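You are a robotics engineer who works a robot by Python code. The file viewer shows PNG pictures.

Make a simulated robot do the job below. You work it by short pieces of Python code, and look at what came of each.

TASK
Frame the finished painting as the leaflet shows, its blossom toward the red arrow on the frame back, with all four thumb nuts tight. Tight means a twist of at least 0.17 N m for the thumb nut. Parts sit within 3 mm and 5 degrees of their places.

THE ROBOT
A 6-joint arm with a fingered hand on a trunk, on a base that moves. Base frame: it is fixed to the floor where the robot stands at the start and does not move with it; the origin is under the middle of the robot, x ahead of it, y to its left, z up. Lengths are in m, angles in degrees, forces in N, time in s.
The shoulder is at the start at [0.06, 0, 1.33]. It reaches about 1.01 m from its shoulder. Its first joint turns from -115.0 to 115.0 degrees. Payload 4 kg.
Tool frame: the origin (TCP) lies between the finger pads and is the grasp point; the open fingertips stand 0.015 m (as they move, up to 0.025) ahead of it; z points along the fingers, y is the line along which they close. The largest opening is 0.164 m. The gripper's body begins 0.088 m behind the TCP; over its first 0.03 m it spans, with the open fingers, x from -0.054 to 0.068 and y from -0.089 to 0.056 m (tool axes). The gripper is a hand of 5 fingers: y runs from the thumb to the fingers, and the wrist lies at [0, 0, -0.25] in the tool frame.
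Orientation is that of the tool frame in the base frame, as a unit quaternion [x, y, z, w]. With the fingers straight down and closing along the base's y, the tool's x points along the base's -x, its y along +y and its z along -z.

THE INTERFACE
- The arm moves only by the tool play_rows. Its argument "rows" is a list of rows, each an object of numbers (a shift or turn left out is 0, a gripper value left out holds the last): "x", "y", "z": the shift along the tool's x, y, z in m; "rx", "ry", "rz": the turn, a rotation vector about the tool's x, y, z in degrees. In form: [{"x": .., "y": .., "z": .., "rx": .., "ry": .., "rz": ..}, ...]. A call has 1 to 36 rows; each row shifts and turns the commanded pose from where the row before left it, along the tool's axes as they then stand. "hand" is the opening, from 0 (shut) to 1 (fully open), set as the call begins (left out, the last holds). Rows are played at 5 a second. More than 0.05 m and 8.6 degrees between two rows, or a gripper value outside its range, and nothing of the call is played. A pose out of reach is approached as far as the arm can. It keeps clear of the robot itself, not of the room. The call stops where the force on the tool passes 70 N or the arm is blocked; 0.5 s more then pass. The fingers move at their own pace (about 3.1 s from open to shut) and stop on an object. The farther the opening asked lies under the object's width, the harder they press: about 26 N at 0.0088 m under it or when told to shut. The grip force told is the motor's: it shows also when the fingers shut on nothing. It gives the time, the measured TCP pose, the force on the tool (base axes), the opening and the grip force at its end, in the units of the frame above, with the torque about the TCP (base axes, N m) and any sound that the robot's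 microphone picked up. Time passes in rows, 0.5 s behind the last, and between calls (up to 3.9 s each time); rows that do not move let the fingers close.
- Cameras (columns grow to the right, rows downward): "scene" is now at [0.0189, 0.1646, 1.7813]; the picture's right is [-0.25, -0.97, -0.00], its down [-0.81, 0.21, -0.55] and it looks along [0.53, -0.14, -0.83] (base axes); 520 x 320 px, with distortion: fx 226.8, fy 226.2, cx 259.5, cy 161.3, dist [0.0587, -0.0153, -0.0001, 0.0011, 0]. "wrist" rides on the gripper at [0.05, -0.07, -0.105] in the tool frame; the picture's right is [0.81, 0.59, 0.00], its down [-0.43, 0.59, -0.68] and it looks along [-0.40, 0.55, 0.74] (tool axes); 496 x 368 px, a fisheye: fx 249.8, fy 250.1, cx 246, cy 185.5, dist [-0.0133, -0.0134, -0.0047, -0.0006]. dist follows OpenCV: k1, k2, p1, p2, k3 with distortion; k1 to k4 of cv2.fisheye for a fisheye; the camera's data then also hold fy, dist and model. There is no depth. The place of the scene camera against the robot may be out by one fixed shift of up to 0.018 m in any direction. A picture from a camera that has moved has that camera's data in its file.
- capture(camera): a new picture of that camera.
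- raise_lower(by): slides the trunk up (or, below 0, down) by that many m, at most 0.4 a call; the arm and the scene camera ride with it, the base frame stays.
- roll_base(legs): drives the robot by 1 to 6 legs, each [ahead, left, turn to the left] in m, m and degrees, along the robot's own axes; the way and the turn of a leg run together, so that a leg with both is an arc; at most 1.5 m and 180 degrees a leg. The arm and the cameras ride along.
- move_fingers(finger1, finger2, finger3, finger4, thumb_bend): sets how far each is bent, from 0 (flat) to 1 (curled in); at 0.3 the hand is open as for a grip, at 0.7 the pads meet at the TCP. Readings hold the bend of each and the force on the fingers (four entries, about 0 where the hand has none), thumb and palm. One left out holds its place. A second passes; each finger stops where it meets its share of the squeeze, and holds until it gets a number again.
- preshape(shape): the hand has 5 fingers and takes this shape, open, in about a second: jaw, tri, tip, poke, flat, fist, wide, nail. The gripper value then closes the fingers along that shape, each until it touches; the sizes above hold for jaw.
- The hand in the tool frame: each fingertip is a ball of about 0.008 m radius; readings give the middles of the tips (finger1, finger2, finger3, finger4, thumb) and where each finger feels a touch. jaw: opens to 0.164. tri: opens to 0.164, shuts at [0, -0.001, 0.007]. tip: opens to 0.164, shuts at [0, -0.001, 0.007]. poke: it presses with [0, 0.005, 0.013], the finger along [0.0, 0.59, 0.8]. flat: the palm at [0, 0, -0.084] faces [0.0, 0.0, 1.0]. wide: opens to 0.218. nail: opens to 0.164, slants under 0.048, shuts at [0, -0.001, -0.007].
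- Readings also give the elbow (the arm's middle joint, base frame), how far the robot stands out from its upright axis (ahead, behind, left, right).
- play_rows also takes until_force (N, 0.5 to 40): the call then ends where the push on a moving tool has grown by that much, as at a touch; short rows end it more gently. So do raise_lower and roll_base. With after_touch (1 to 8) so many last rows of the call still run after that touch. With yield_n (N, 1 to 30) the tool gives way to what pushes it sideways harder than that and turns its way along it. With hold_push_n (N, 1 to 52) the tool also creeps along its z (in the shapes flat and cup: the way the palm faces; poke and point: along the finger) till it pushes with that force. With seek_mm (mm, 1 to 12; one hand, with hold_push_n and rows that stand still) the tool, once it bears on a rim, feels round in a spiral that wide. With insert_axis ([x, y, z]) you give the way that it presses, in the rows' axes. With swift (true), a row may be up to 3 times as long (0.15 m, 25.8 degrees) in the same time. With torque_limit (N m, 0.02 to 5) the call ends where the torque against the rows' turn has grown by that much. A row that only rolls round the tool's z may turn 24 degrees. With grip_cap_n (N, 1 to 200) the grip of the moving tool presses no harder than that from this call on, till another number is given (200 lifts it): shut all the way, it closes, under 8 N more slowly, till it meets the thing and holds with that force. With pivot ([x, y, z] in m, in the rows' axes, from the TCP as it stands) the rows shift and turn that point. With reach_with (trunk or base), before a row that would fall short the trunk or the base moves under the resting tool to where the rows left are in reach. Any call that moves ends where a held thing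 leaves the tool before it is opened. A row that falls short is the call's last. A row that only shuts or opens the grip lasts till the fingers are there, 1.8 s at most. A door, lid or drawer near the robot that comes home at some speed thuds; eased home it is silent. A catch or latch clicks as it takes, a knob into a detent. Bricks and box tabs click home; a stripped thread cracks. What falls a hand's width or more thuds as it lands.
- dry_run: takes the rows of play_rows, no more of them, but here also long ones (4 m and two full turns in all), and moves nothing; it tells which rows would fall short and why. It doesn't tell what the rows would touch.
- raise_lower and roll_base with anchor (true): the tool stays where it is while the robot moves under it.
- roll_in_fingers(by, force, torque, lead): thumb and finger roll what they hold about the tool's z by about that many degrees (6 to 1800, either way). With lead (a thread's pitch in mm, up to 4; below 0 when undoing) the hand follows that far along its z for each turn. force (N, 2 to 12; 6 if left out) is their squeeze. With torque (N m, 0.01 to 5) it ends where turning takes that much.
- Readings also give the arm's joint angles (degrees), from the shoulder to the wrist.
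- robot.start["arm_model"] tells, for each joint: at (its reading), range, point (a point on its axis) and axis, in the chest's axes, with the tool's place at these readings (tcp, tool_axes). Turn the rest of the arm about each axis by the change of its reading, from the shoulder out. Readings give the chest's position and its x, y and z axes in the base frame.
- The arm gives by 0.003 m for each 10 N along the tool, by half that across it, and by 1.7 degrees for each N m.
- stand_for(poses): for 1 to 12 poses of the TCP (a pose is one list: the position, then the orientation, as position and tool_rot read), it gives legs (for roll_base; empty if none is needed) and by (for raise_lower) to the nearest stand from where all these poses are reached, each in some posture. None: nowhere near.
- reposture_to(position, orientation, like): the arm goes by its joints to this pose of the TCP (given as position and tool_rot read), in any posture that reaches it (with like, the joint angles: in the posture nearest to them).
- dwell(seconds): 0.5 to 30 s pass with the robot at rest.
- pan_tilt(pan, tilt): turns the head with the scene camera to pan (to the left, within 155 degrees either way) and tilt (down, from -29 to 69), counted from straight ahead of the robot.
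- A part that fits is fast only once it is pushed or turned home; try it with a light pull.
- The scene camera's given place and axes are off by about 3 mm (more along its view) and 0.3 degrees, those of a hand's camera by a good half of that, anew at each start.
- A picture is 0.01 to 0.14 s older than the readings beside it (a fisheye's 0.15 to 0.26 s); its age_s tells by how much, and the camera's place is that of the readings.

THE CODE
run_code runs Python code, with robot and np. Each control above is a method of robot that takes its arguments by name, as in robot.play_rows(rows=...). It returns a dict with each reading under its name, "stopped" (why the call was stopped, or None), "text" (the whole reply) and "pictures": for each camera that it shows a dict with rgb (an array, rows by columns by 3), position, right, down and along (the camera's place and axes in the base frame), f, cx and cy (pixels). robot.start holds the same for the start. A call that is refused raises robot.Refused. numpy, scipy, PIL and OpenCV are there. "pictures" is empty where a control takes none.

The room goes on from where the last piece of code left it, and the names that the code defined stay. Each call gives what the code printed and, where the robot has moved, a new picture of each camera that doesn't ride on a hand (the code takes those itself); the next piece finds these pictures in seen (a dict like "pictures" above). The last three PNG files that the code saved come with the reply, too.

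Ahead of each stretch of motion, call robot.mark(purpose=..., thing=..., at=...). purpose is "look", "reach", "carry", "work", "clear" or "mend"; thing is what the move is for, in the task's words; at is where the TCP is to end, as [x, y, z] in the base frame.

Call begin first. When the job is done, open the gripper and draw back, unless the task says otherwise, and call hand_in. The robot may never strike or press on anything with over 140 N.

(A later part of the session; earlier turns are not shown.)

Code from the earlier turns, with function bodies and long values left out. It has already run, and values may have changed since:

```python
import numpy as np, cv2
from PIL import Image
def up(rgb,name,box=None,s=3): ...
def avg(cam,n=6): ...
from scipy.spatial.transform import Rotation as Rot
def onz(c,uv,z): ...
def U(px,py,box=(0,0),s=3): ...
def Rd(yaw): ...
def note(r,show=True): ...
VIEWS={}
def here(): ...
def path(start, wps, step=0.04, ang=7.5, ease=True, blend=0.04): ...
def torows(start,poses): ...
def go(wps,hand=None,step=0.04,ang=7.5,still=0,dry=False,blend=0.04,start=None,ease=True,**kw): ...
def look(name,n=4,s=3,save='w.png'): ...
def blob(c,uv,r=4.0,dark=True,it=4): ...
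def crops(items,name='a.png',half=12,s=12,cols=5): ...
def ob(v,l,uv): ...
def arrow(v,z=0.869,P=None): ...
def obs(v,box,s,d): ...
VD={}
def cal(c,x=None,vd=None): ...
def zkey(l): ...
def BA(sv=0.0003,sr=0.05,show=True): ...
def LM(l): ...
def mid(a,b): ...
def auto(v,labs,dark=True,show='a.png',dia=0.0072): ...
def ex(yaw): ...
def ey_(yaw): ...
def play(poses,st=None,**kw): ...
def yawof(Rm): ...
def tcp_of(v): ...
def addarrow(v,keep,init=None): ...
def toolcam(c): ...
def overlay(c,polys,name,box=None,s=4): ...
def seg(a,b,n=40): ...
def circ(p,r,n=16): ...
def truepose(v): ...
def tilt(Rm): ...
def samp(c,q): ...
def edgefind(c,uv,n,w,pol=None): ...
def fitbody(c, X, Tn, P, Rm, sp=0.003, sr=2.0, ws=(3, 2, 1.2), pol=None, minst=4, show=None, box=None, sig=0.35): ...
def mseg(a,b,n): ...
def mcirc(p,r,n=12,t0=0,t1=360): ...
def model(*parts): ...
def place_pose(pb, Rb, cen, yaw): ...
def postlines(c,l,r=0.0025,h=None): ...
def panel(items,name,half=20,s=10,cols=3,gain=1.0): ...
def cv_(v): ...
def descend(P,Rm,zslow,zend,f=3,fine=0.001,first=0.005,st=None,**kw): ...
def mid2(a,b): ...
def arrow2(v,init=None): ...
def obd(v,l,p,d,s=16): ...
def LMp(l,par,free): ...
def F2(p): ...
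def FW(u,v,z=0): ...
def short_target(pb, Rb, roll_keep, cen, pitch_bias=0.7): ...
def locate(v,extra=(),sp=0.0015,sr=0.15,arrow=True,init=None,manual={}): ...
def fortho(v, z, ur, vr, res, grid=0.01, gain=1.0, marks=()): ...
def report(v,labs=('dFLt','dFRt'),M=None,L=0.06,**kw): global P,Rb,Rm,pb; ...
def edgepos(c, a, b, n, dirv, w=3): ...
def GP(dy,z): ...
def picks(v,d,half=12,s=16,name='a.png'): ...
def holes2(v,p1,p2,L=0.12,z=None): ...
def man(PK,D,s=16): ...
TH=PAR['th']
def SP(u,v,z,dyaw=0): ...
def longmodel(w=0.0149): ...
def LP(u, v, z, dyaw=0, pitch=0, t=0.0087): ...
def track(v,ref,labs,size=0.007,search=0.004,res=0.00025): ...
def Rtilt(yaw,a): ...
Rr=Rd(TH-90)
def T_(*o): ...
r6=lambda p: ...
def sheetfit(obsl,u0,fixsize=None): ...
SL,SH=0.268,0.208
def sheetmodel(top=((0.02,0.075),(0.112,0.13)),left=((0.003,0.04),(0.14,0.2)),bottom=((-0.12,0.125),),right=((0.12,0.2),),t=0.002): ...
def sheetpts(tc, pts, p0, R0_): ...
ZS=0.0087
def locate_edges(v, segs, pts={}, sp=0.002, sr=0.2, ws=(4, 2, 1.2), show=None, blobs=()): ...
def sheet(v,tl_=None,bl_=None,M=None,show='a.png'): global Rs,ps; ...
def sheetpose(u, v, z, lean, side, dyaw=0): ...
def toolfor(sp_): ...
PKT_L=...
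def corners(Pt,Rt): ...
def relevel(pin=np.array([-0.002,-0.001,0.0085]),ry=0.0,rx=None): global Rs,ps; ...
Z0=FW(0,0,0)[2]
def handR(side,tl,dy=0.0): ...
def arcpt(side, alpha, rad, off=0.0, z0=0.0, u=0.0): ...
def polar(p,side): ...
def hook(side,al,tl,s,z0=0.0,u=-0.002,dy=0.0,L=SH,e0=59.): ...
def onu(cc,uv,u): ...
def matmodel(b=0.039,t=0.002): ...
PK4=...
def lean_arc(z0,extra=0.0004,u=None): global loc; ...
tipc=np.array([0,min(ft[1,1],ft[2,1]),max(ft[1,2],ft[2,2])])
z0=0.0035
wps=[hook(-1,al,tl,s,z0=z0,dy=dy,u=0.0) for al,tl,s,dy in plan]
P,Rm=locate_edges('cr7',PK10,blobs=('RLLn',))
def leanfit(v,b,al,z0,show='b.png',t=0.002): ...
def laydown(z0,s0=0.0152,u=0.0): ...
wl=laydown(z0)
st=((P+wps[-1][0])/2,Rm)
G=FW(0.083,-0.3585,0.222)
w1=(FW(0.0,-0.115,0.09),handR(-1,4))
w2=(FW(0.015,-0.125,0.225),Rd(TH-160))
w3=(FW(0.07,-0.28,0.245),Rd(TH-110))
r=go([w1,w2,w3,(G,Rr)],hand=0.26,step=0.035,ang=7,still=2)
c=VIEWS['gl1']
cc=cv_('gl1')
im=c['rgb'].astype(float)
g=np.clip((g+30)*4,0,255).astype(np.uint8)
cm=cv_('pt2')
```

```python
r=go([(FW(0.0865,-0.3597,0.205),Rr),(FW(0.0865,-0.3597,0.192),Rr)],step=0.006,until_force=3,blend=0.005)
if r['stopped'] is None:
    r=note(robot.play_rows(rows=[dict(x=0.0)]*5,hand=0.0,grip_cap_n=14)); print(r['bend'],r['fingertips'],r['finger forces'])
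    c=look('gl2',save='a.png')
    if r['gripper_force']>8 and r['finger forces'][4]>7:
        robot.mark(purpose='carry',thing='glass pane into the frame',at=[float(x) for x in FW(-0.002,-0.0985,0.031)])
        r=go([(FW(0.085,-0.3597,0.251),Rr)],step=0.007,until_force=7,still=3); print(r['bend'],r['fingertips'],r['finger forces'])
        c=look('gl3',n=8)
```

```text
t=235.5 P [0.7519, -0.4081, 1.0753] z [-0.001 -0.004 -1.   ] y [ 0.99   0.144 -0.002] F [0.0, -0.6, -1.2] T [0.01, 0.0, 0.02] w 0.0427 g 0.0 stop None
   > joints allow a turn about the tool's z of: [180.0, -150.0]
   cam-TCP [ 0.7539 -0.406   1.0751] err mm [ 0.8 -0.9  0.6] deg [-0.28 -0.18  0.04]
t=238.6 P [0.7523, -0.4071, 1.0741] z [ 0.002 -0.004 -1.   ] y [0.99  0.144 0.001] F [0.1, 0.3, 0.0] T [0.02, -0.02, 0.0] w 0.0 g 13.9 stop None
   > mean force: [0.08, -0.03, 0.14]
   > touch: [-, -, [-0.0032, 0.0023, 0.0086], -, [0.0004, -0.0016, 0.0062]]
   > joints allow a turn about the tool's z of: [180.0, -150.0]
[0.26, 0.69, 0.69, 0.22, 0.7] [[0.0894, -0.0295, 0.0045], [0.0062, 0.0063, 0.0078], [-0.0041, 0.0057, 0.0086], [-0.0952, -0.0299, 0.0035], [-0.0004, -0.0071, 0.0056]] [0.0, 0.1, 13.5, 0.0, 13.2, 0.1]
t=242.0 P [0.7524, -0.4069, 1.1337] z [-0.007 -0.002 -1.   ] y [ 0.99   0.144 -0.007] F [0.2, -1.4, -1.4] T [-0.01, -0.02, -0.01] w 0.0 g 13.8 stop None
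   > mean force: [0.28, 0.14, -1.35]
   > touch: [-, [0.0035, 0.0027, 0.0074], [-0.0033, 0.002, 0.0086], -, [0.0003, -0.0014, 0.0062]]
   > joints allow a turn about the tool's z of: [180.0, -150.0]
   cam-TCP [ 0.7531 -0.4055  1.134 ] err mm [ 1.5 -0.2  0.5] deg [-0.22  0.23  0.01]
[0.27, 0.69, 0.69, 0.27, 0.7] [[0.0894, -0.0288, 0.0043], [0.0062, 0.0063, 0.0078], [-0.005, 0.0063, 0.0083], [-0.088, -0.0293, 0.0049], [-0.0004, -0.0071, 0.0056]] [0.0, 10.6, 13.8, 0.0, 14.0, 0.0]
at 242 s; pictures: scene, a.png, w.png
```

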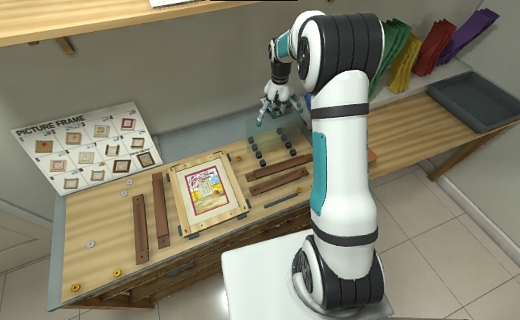

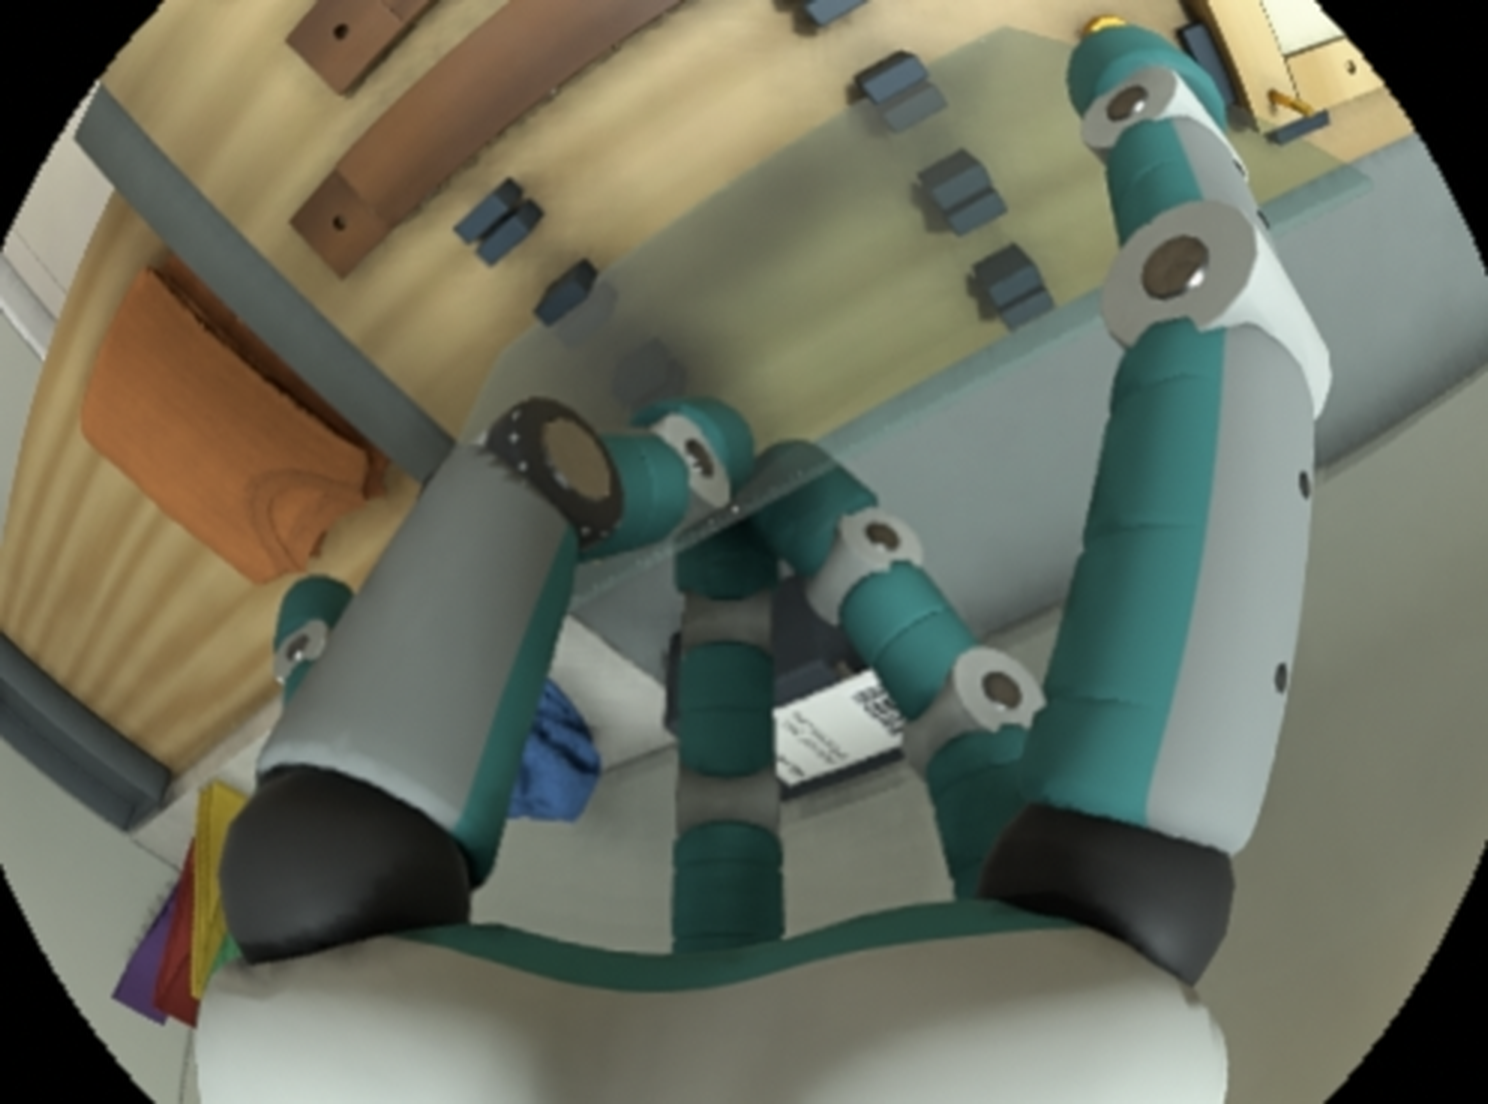

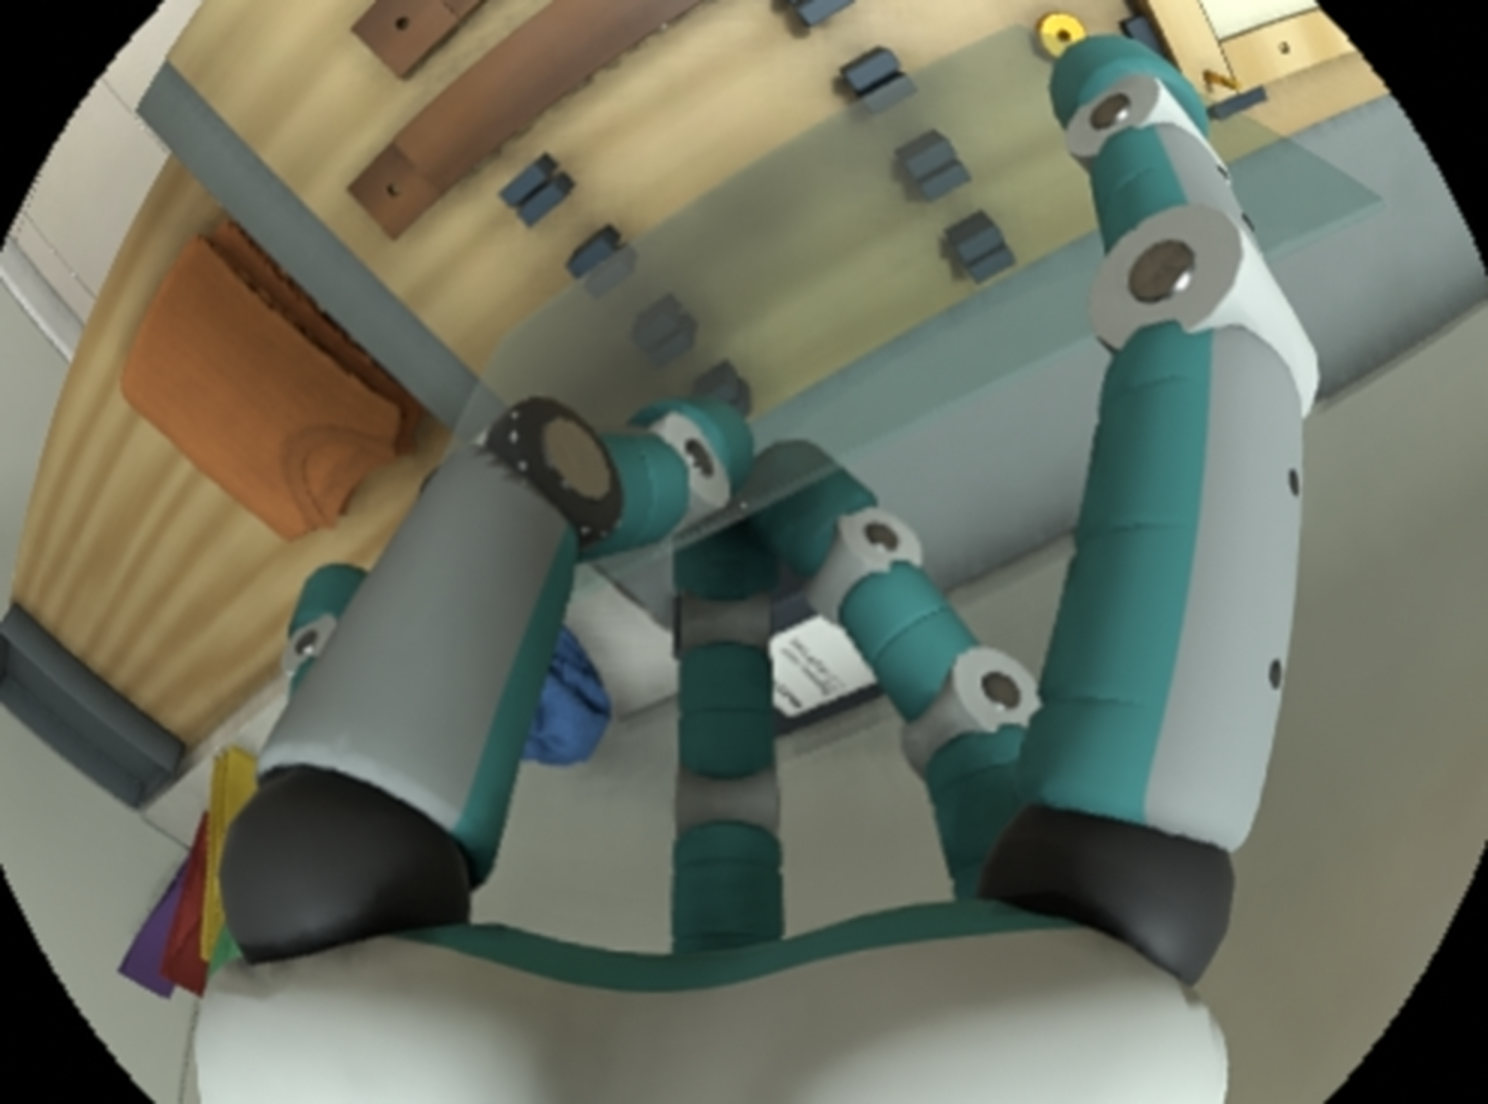

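```python
def chroma(c,k=500.):
    im=c['rgb'].astype(float)+6; g=np.log(im[...,1]+im[...,2])-np.log(2*im[...,0]); g=np.clip(150+k*g,0,255)
    d=dict(c); d['rgb']=np.dstack([g]*3).astype(np.uint8); return d
tc=toolcam(VIEWS['gl3'])
ps,Rs=sheetpts(tc,[(U(1384,200),(SL/2,0,0)),(U(1021,23),(SL/2,0,SH)),(U(497,340),(-SL/2,0,SH))],np.array([0,-0.001,-0.0035]),np.eye(3))
print(ps,np.degrees(Rot.from_matrix(Rs).as_rotvec()))
MG=sheetmodel(top=((0.025,0.075),(0.112,0.13),(-0.03,-0.015)),left=((0.003,0.04),(0.175,0.205)),bottom=((-0.125,0.125),),right=((0.14,0.2),))
ps,Rs=fitbody(chroma(tc,350),*MG,ps,Rs,sp=0.002,sr=3,ws=(2,1.5,1.2),show='b.png')
P,Rm=truepose('gl3')
print(ps,np.degrees(Rot.from_matrix(Rs).as_rotvec()),corners(P,Rm))
```

```text
[ 0.0007 -0.0017 -0.0045] [2.317  1.5893 1.4137]
fit n=83/84 med|e| 0.20 px; P [ 0.0015 -0.0013 -0.0037] rot [ 0.15 -0.27  0.1 ] sd mm [0.82 0.48 0.61] deg [0.11 0.15 0.1 ]
[ 0.0015 -0.0013 -0.0037] [2.4634 1.3244 1.5232] [[  79.  -220.4   50. ]
 [  71.8 -488.2   44.9]
 [  88.9 -224.6  257.8]
 [  81.6 -492.5  252.6]]
at 242 s; pictures: b.png
```

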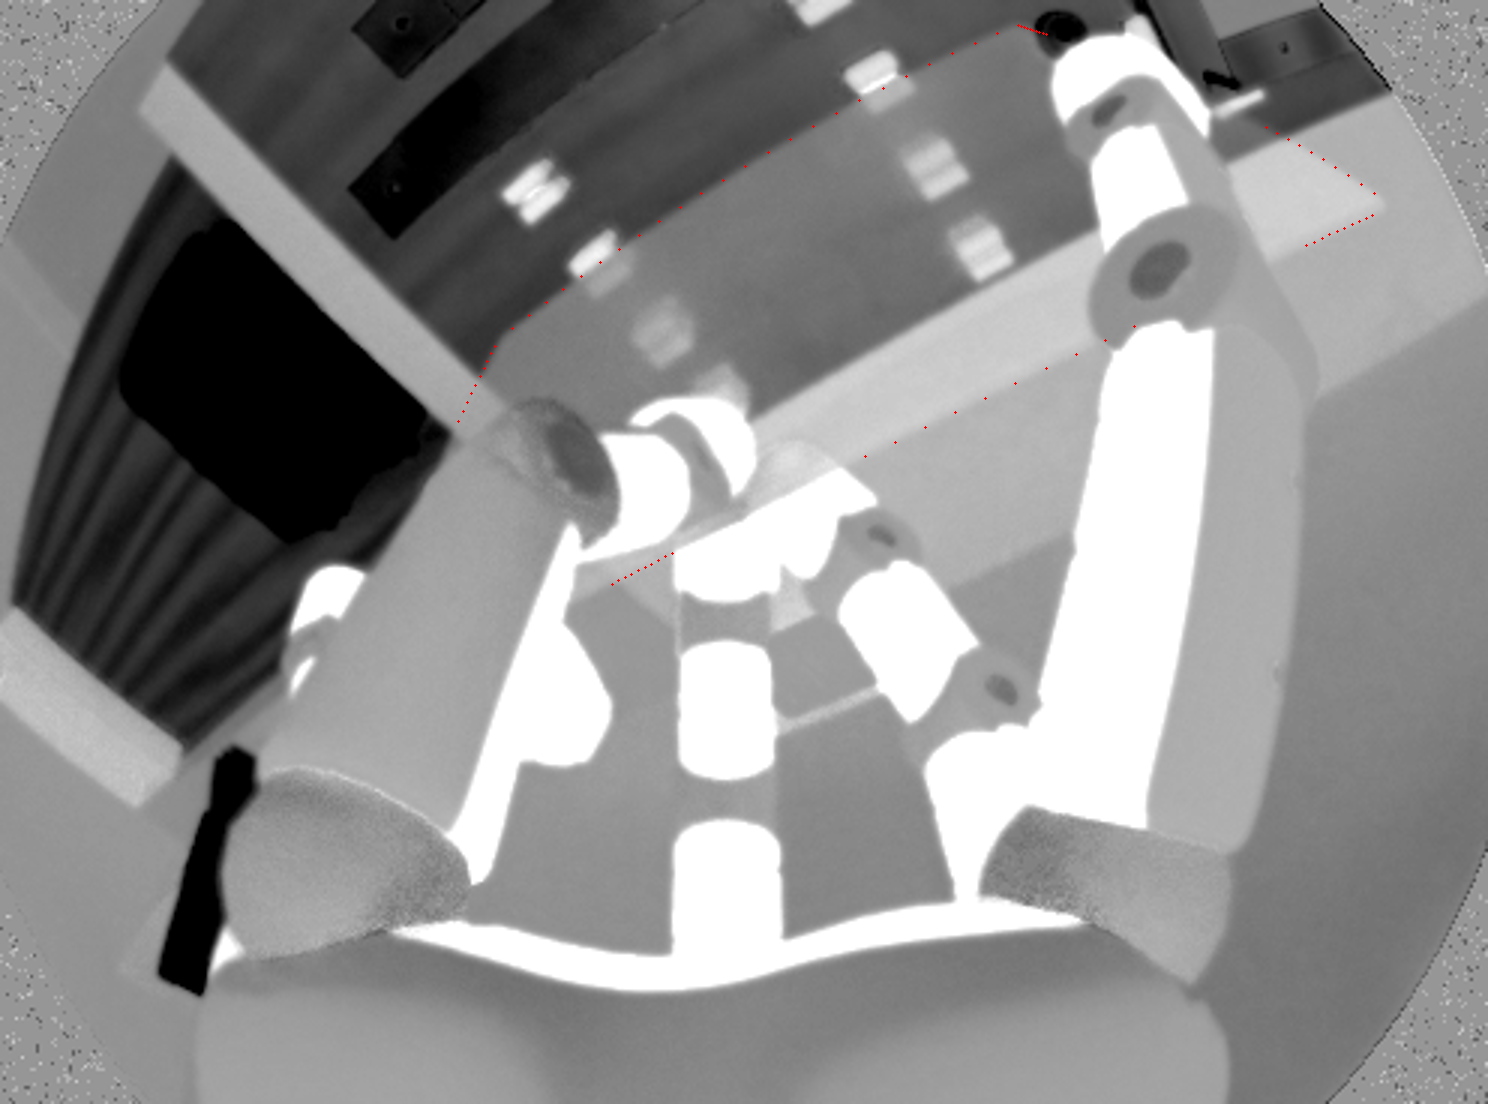

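```python
B=toolfor(sheetpose(0.001,0.075,0.052,7,-1,-8)); C=toolfor(sheetpose(0.001,0.075,0.018,7,-1,-8))
A=(FW(0.075,-0.24,0.256),Rd(TH-100))
st=here(); ps_=path(st,[A,B,C],0.022,4.5,True,0.03); print(len(ps_))
for p in ps_[::3]: print(corners(*p)[:2].ravel())
r=go([A,B,C],step=0.022,ang=4.5,blend=0.03,still=2)
c=look('gl4',n=8); VD['gl4']=np.zeros(6)
P,Rm=locate_edges('gl4',PK4,show='a.png',blobs=('RSLn','RLLn'))
tc=toolcam(c)
ps,Rs=fitbody(chroma(tc,350),*MG,ps,Rs,sp=0.002,sr=3,ws=(4,2,1.5,1.2),show='b.png')
print(ps,np.degrees(Rot.from_matrix(Rs).as_rotvec()),corners(P,Rm))
```

```text
29
[  79.9 -212.9   50.3   69.8 -480.6   45.1]
[  86.6 -154.5   52.7   54.  -420.5   47.1]
[  95.   -96.2   55.    33.2 -356.9   48.7]
[ 112.2  -58.    55.7   -6.8 -298.    48.2]
[ 126.9  -27.4   55.9  -43.2 -234.4   48.1]
[ 138.    -2.4   55.7  -74.4 -165.7   48.3]
[144.3  17.9  55.1 -99.5 -93.4  48.9]
[ 144.8   34.7   54.1 -117.7  -18.8   50. ]
[ 139.1   49.4   52.8 -128.8   56.4   51.3]
[ 133.7   56.4   25.4 -131.7   93.6   25.4]
t=248.3 P [0.6031, -0.0153, 1.1039] z [-0.021  0.082 -0.996] y [ 0.033 -0.996 -0.082] F [-0.6, 0.6, -1.8] T [-0.04, -0.01, 0.02] w 0.0 g 13.9 stop None
   > mean force: [-0.14, -0.08, -1.57]
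   > touch: [-, [0.0033, 0.0027, 0.0071], [-0.0032, 0.0023, 0.0078], -, [0.0, -0.003, 0.0074]]
   > joints allow a turn about the tool's z of: [50.0, -290.0]
   cam-TCP [ 0.6048 -0.0136  1.1048] err mm [ 0.2 -0.   1.6] deg [ 0.18  0.09 -0.13]
gl4 n 57/57 med 0.22 px {'RSLn': [-0.1, 0.4], 'RLLn': [0.8, -0.2]} vd [-0.7 -0.3 -0.4] [-0.09 -0.06 -0.15] sd [1.09 0.9  0.5 ]
  pose [-0.0048  0.0488  0.2218] yaw-TH -186.63 tilt [4.6  1.32]
fit n=84/84 med|e| 0.33 px; P [0.0019 0.     0.0001] rot [-2.   -0.46  1.24] sd mm [0.94 0.56 0.71] deg [0.13 0.18 0.12]
[0.0019 0.     0.0001] [0.4471 0.922  2.7524] [[ 130.5   44.9   13.4]
 [-133.8   88.9   15.7]
 [ 129.3   26.5  220.5]
 [-135.    70.5  222.9]]
at 248 s; pictures: scene, w.png, a.png, b.png
```

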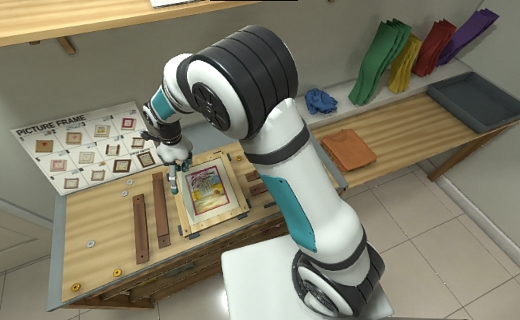

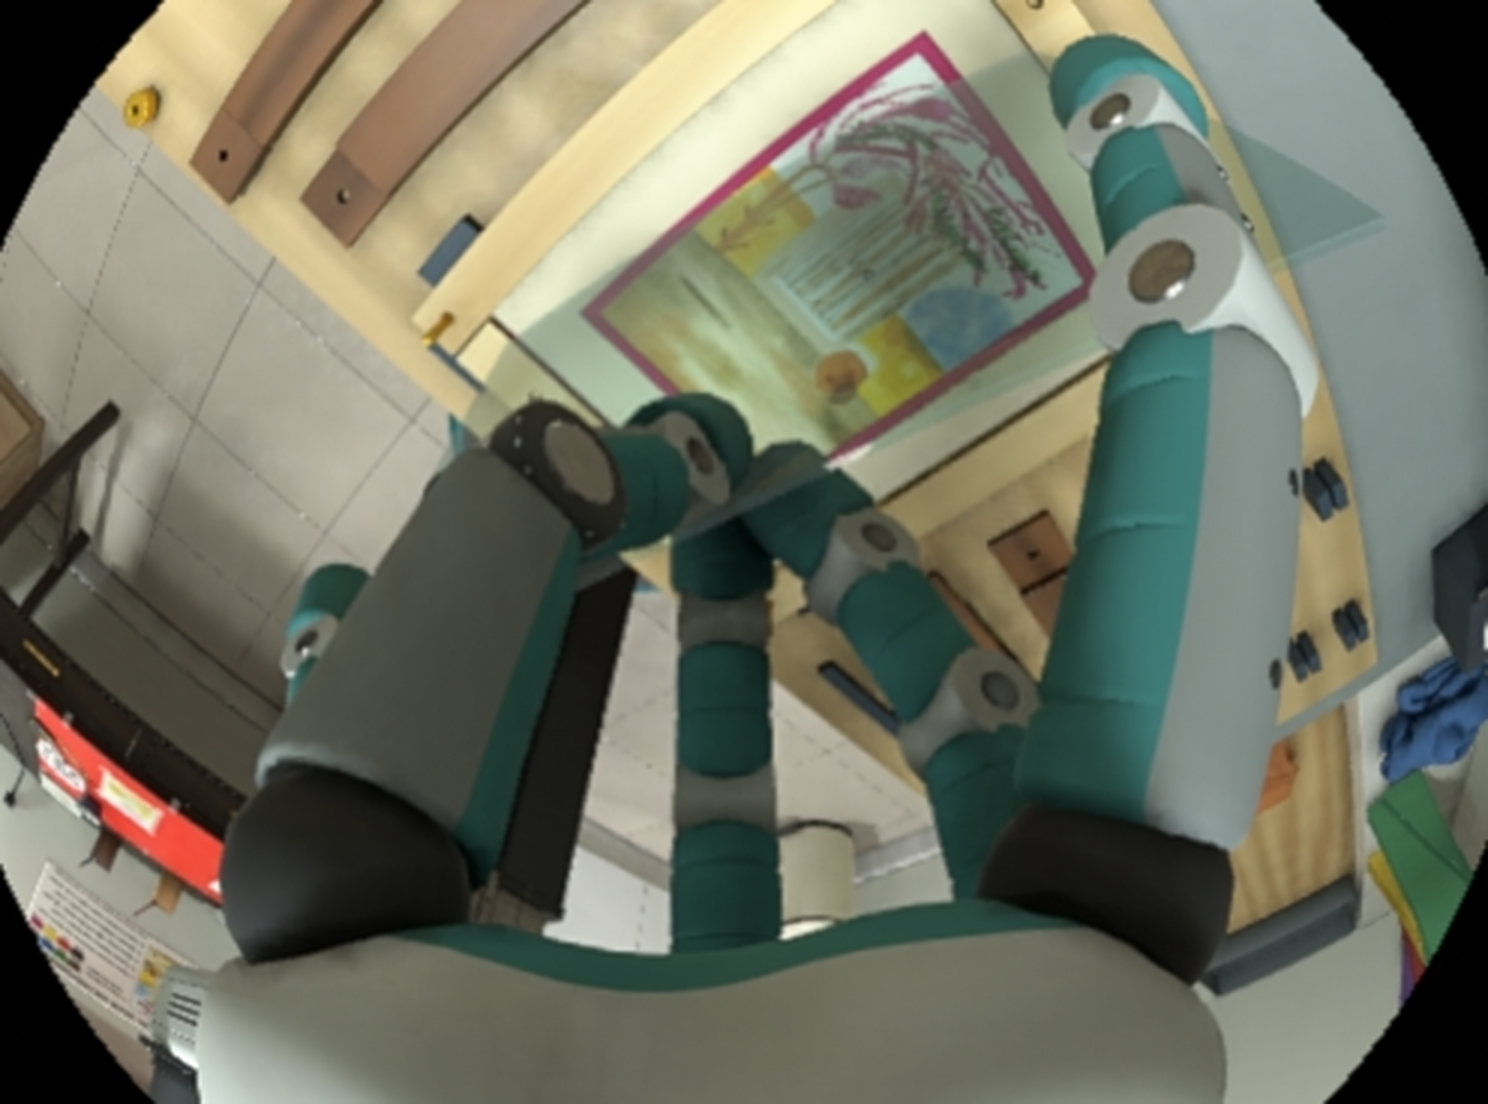

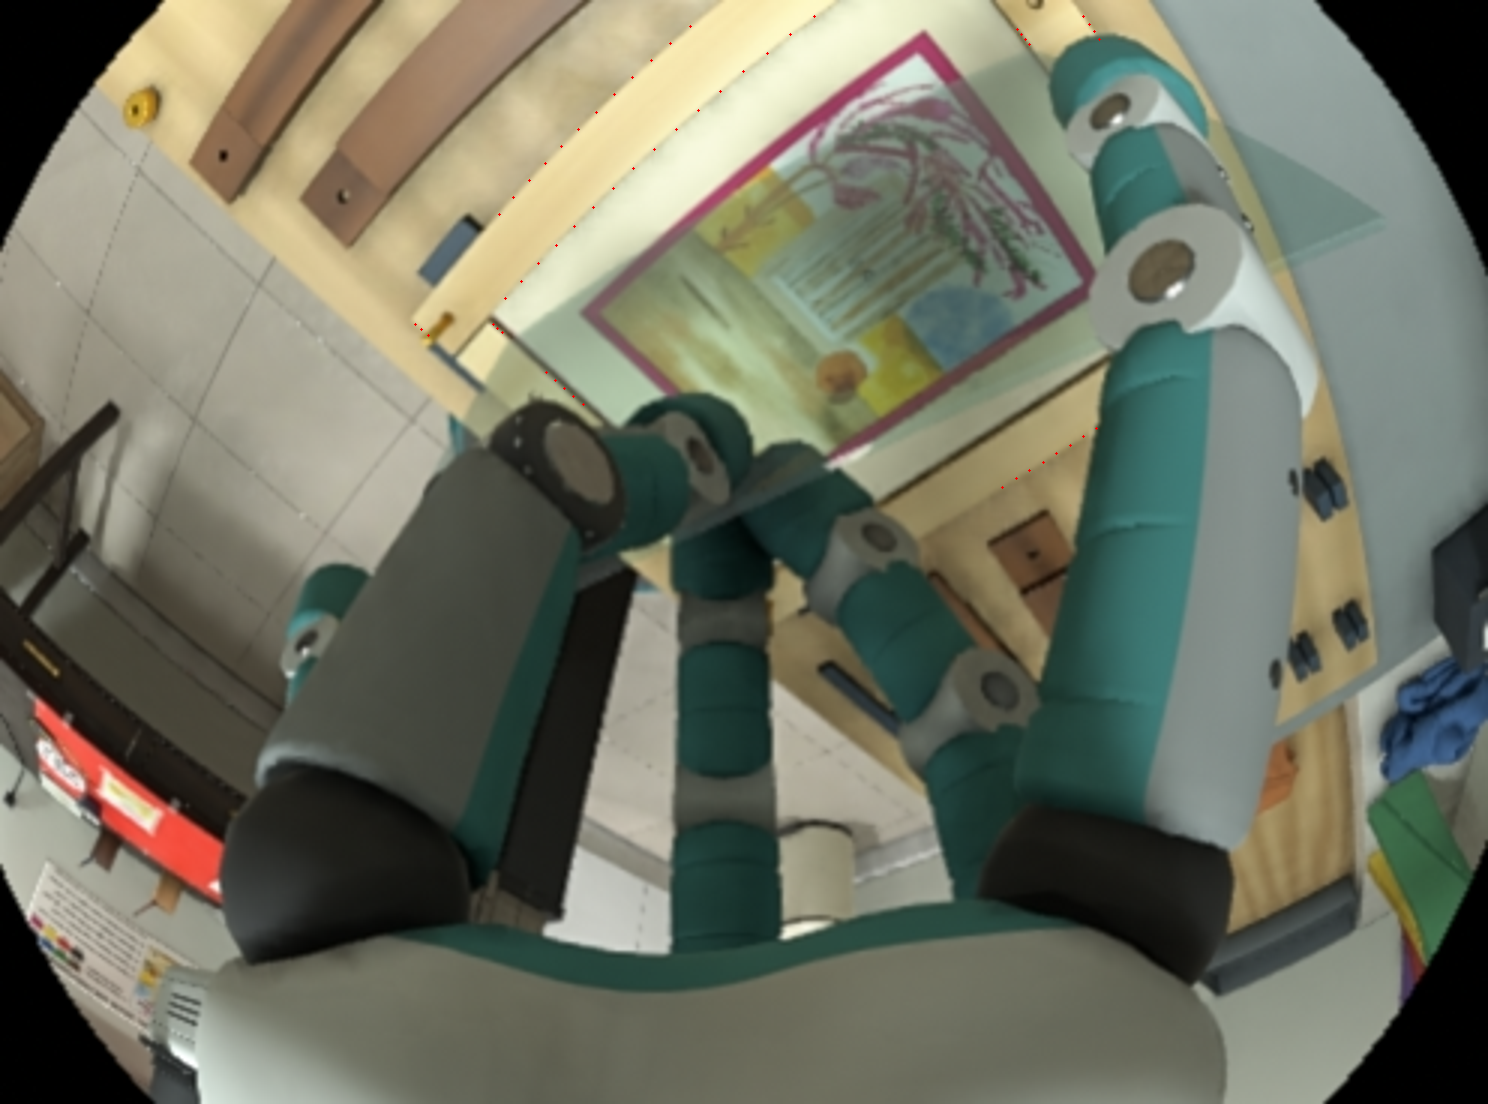

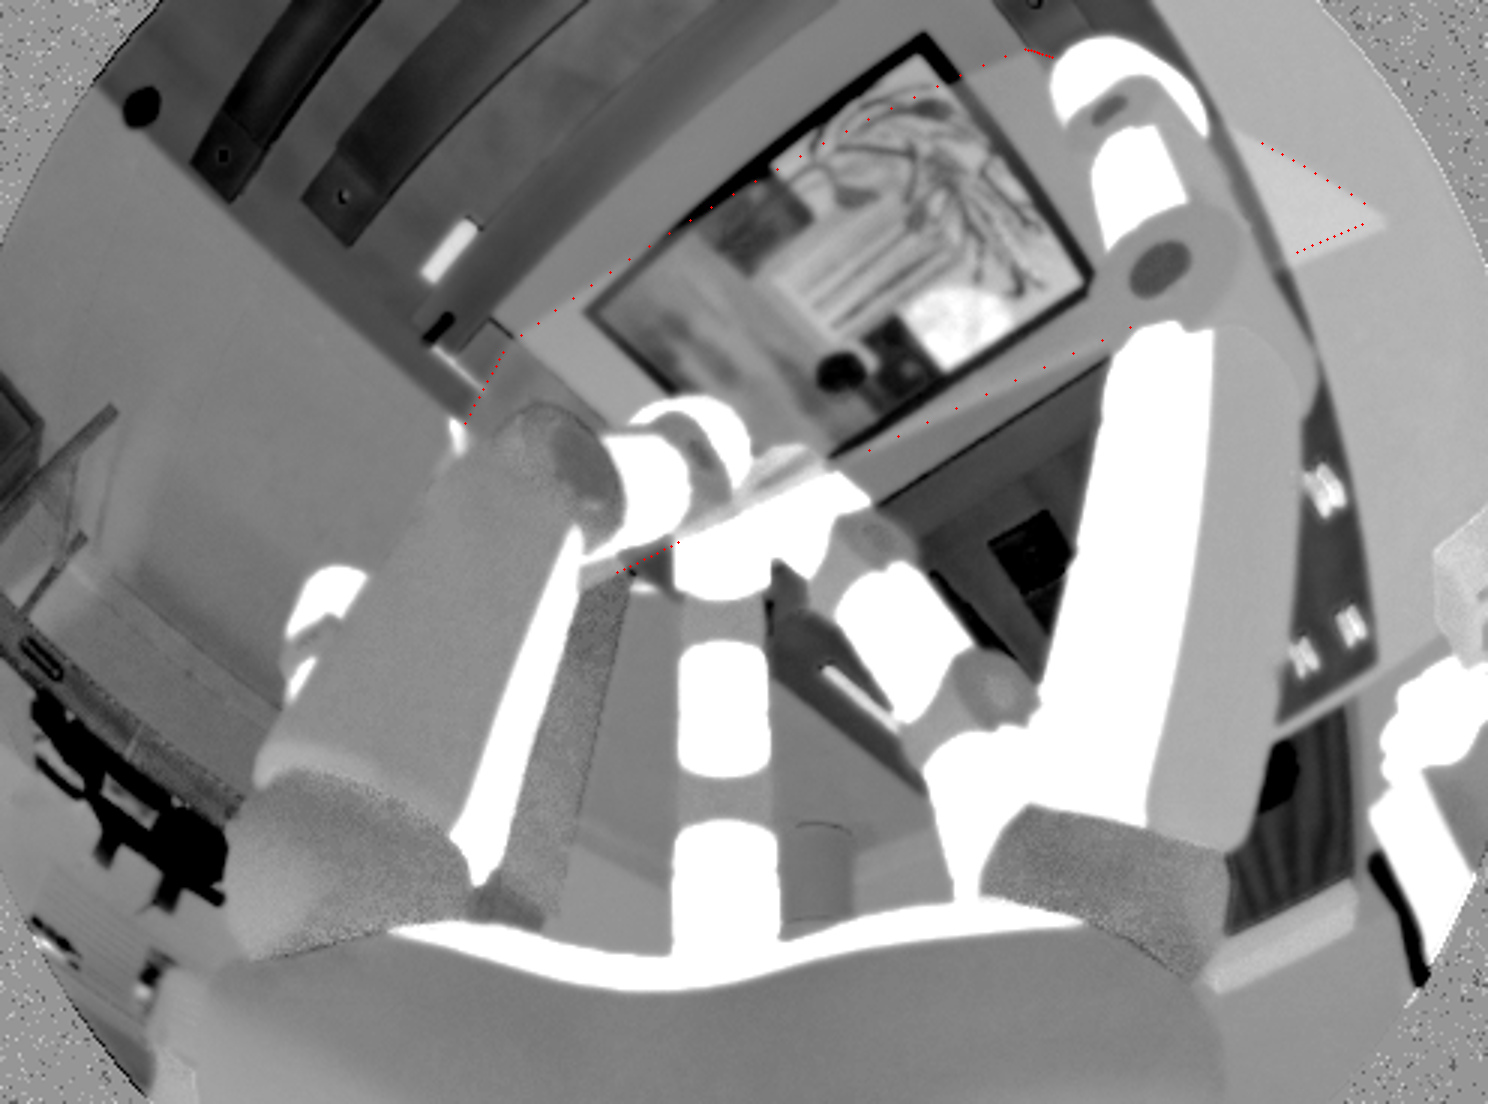

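```python
c=VIEWS['gl4']; tc=toolcam(c)
def zooms(c,cens,half=14,s=16,name='a.png',gain=2.0):
    T=[]
    for cx,cy in cens:
        cx,cy=int(cx/3),int(cy/3); p=np.pad(c['rgb'],((half,half),(half,half),(0,0)))[cy:cy+2*half,cx:cx+2*half].astype(float); m=p.mean()
        p=np.clip((p-m)*gain+140,0,255).astype(np.uint8); T.append(np.array(Image.fromarray(p).resize((2*half*s,)*2,Image.BICUBIC))); print('box',(cx-half,cy-half))
    Image.fromarray(np.hstack(T)).save(name)
zooms(c,[(1370,220),(1025,52),(512,340)])
ps0,Rs0=np.array([0.0015,-0.0013,-0.0037]),Rot.from_rotvec(np.radians([0.5,1.2,2.5])).as_matrix()
ps,Rs=sheetpts(tc,[(U(1385,214),(SL/2,0,0)),(U(1032,50),(SL/2,0,SH)),(U(512,338),(-SL/2,0,SH))],ps0,Rs0)
print(ps,np.degrees(Rot.from_matrix(Rs).as_rotvec()),corners(P,Rm))
MG2=model(mseg((0.03,0.002,0),(0.07,0.002,0),10),mseg((0.112,0.002,0),(0.13,0.002,0),8),mseg((SL/2,0,0.003),(SL/2,0,0.04),10),mseg((SL/2,0,0.185),(SL/2,0,0.204),4),mseg((-0.125,0,SH),(-0.07,0,SH),10),mseg((0.105,0,SH),(0.128,0,SH),8),mseg((-SL/2,0,0.15),(-SL/2,0,0.2),10))
ps,Rs=fitbody(tc,*MG2,ps,Rs,sp=0.0015,sr=3,ws=(1.2,1.0),minst=2,show='b.png')
print(ps,np.degrees(Rot.from_matrix(Rs).as_rotvec()),corners(P,Rm))
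```

```text
box (442, 59)
box (327, 3)
box (156, 99)
[ 0.0023 -0.0015 -0.0015] [-0.0242  1.6825  3.2878] [[ 133.4   42.7   16.5]
 [-130.5   89.4   15.5]
 [ 129.7   26.5  223.9]
 [-134.2   73.2  222.8]]
fit n=60/60 med|e| 0.10 px; P [ 0.0006 -0.0022 -0.0035] rot [ 0.05  0.11 -0.08] sd mm [0.76 0.49 0.54] deg [0.11 0.17 0.08]
[ 0.0006 -0.0022 -0.0035] [0.0258 1.7911 3.2108] [[ 132.2   43.8   19. ]
 [-131.8   90.2   17.4]
 [ 128.1   27.4  226.3]
 [-135.9   73.8  224.7]]
at 248 s; pictures: a.png, b.png
```

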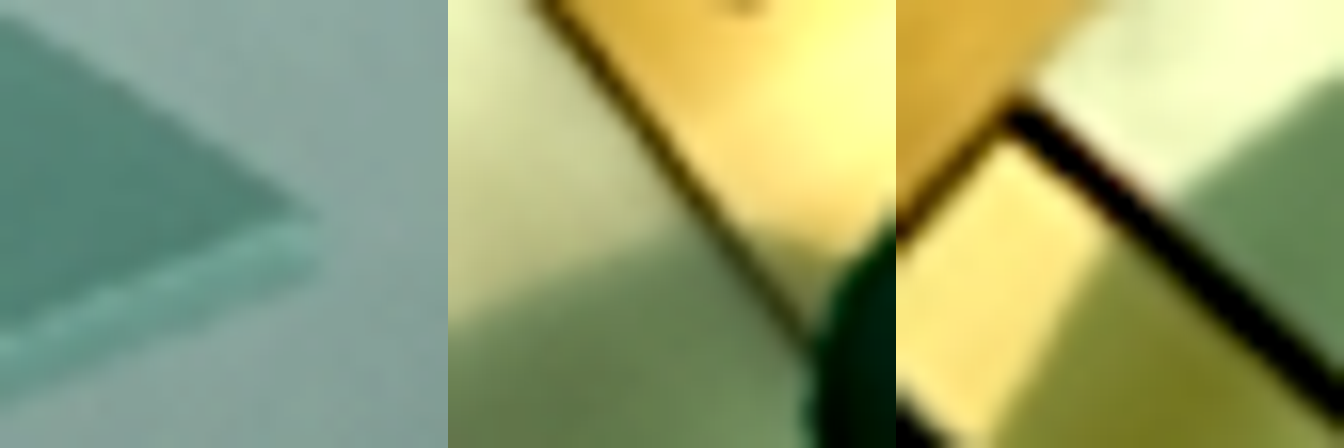

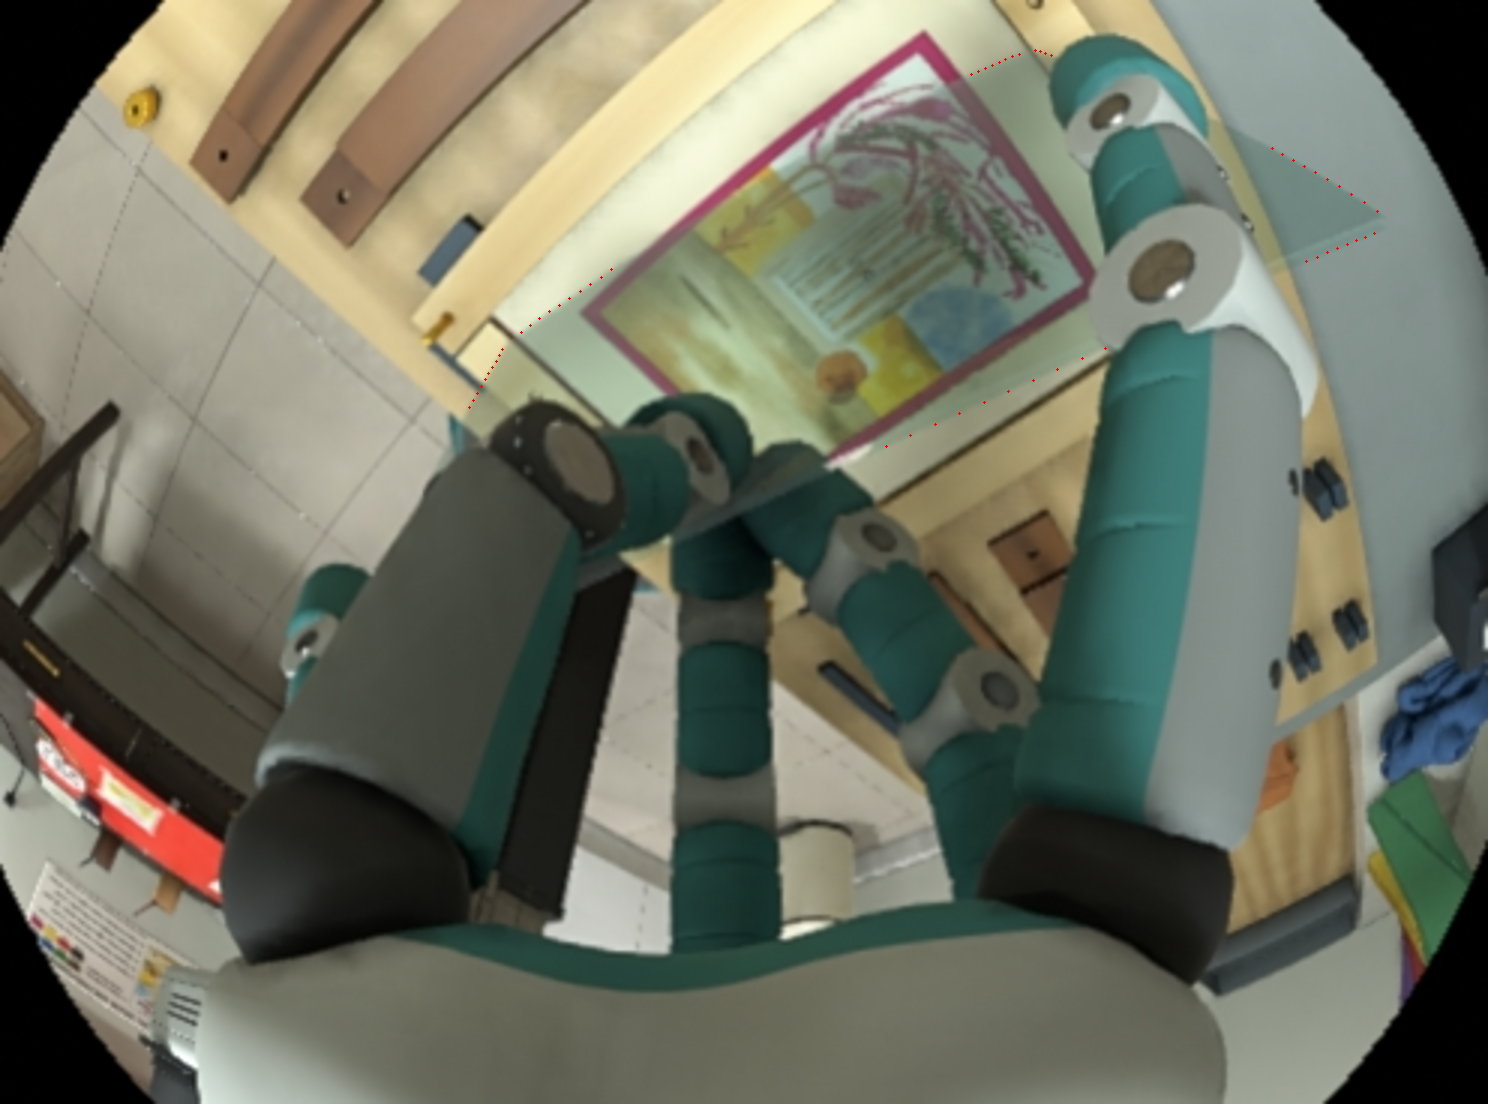

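```python
A=toolfor(sheetpose(0,0.068,0.009,4.6,-1,-10)); B=toolfor(sheetpose(0,0.068,0.003,4.6,-1,-10))
poses=path((P,Rm),[A],step=0.003,ang=1,ease=False)+path(A,[B],step=0.001,ease=False)
r=play(poses,(P,Rm),until_force=2.0,still=2)
c=look('gl5',n=8); VD['gl5']=VD['gl4'].copy()
P,Rm=locate_edges('gl5',PKT_L+[((-0.135,0.075,ZS),(-0.135,0.04,ZS),5)],show=None,blobs=('RSLn','RLLn'))
ps,Rs=fitbody(toolcam(c),*MG2,ps,Rs,sp=0.0015,sr=3,ws=(2,1.2,1.0),minst=2,show='b.png')
print(ps,np.degrees(Rot.from_matrix(Rs).as_rotvec()),corners(P,Rm))
```

```text
t=251.0 P [0.6043, -0.0125, 1.0918] z [-0.031  0.081 -0.996] y [ 0.031 -0.996 -0.082] F [0.1, -0.4, -1.6] T [-0.02, 0.01, 0.02] w 0.0 g 14.2 stop stopped in row 11: the force on the tool changed by as much as was asked; the commanded pose now lies on the row's line, as far along as the tool got
   > touch: [-, [0.0031, 0.003, 0.0065], [-0.0036, 0.0015, 0.0084], -, [-0.0001, -0.0029, 0.0065]]
   > joints allow a turn about the tool's z of: [50.0, -280.0]
   > stopped in row 11: the force on the tool changed by as much as was asked; the commanded pose now lies on the row's line, as far along as the tool got
   cam-TCP [ 0.6067 -0.0118  1.0925] yaw -178.20
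gl5 n 51/56 med 0.26 px {'RSLn': [-0.1, 0.3], 'RLLn': [0.8, -0.0]} vd [-1.4 -0.5 -0.9] [-0.01  0.03 -0.13] sd [1.1  0.81 0.55]
  pose [-0.0036  0.0504  0.2091] yaw-TH -186.58 tilt [4.65 1.86]
fit n=60/60 med|e| 0.09 px; P [-0.0004 -0.0028 -0.004 ] rot [-0.8   0.24 -0.13] sd mm [0.75 0.48 0.51] deg [0.12 0.18 0.08]
[-0.0004 -0.0028 -0.004 ] [-0.7661  2.0582  3.0703] [[ 131.2   43.9    6. ]
 [-132.8   89.5    5.6]
 [ 128.5   30.1  213.6]
 [-135.6   75.7  213.1]]
at 251 s; pictures: scene, w.png, b.png
```

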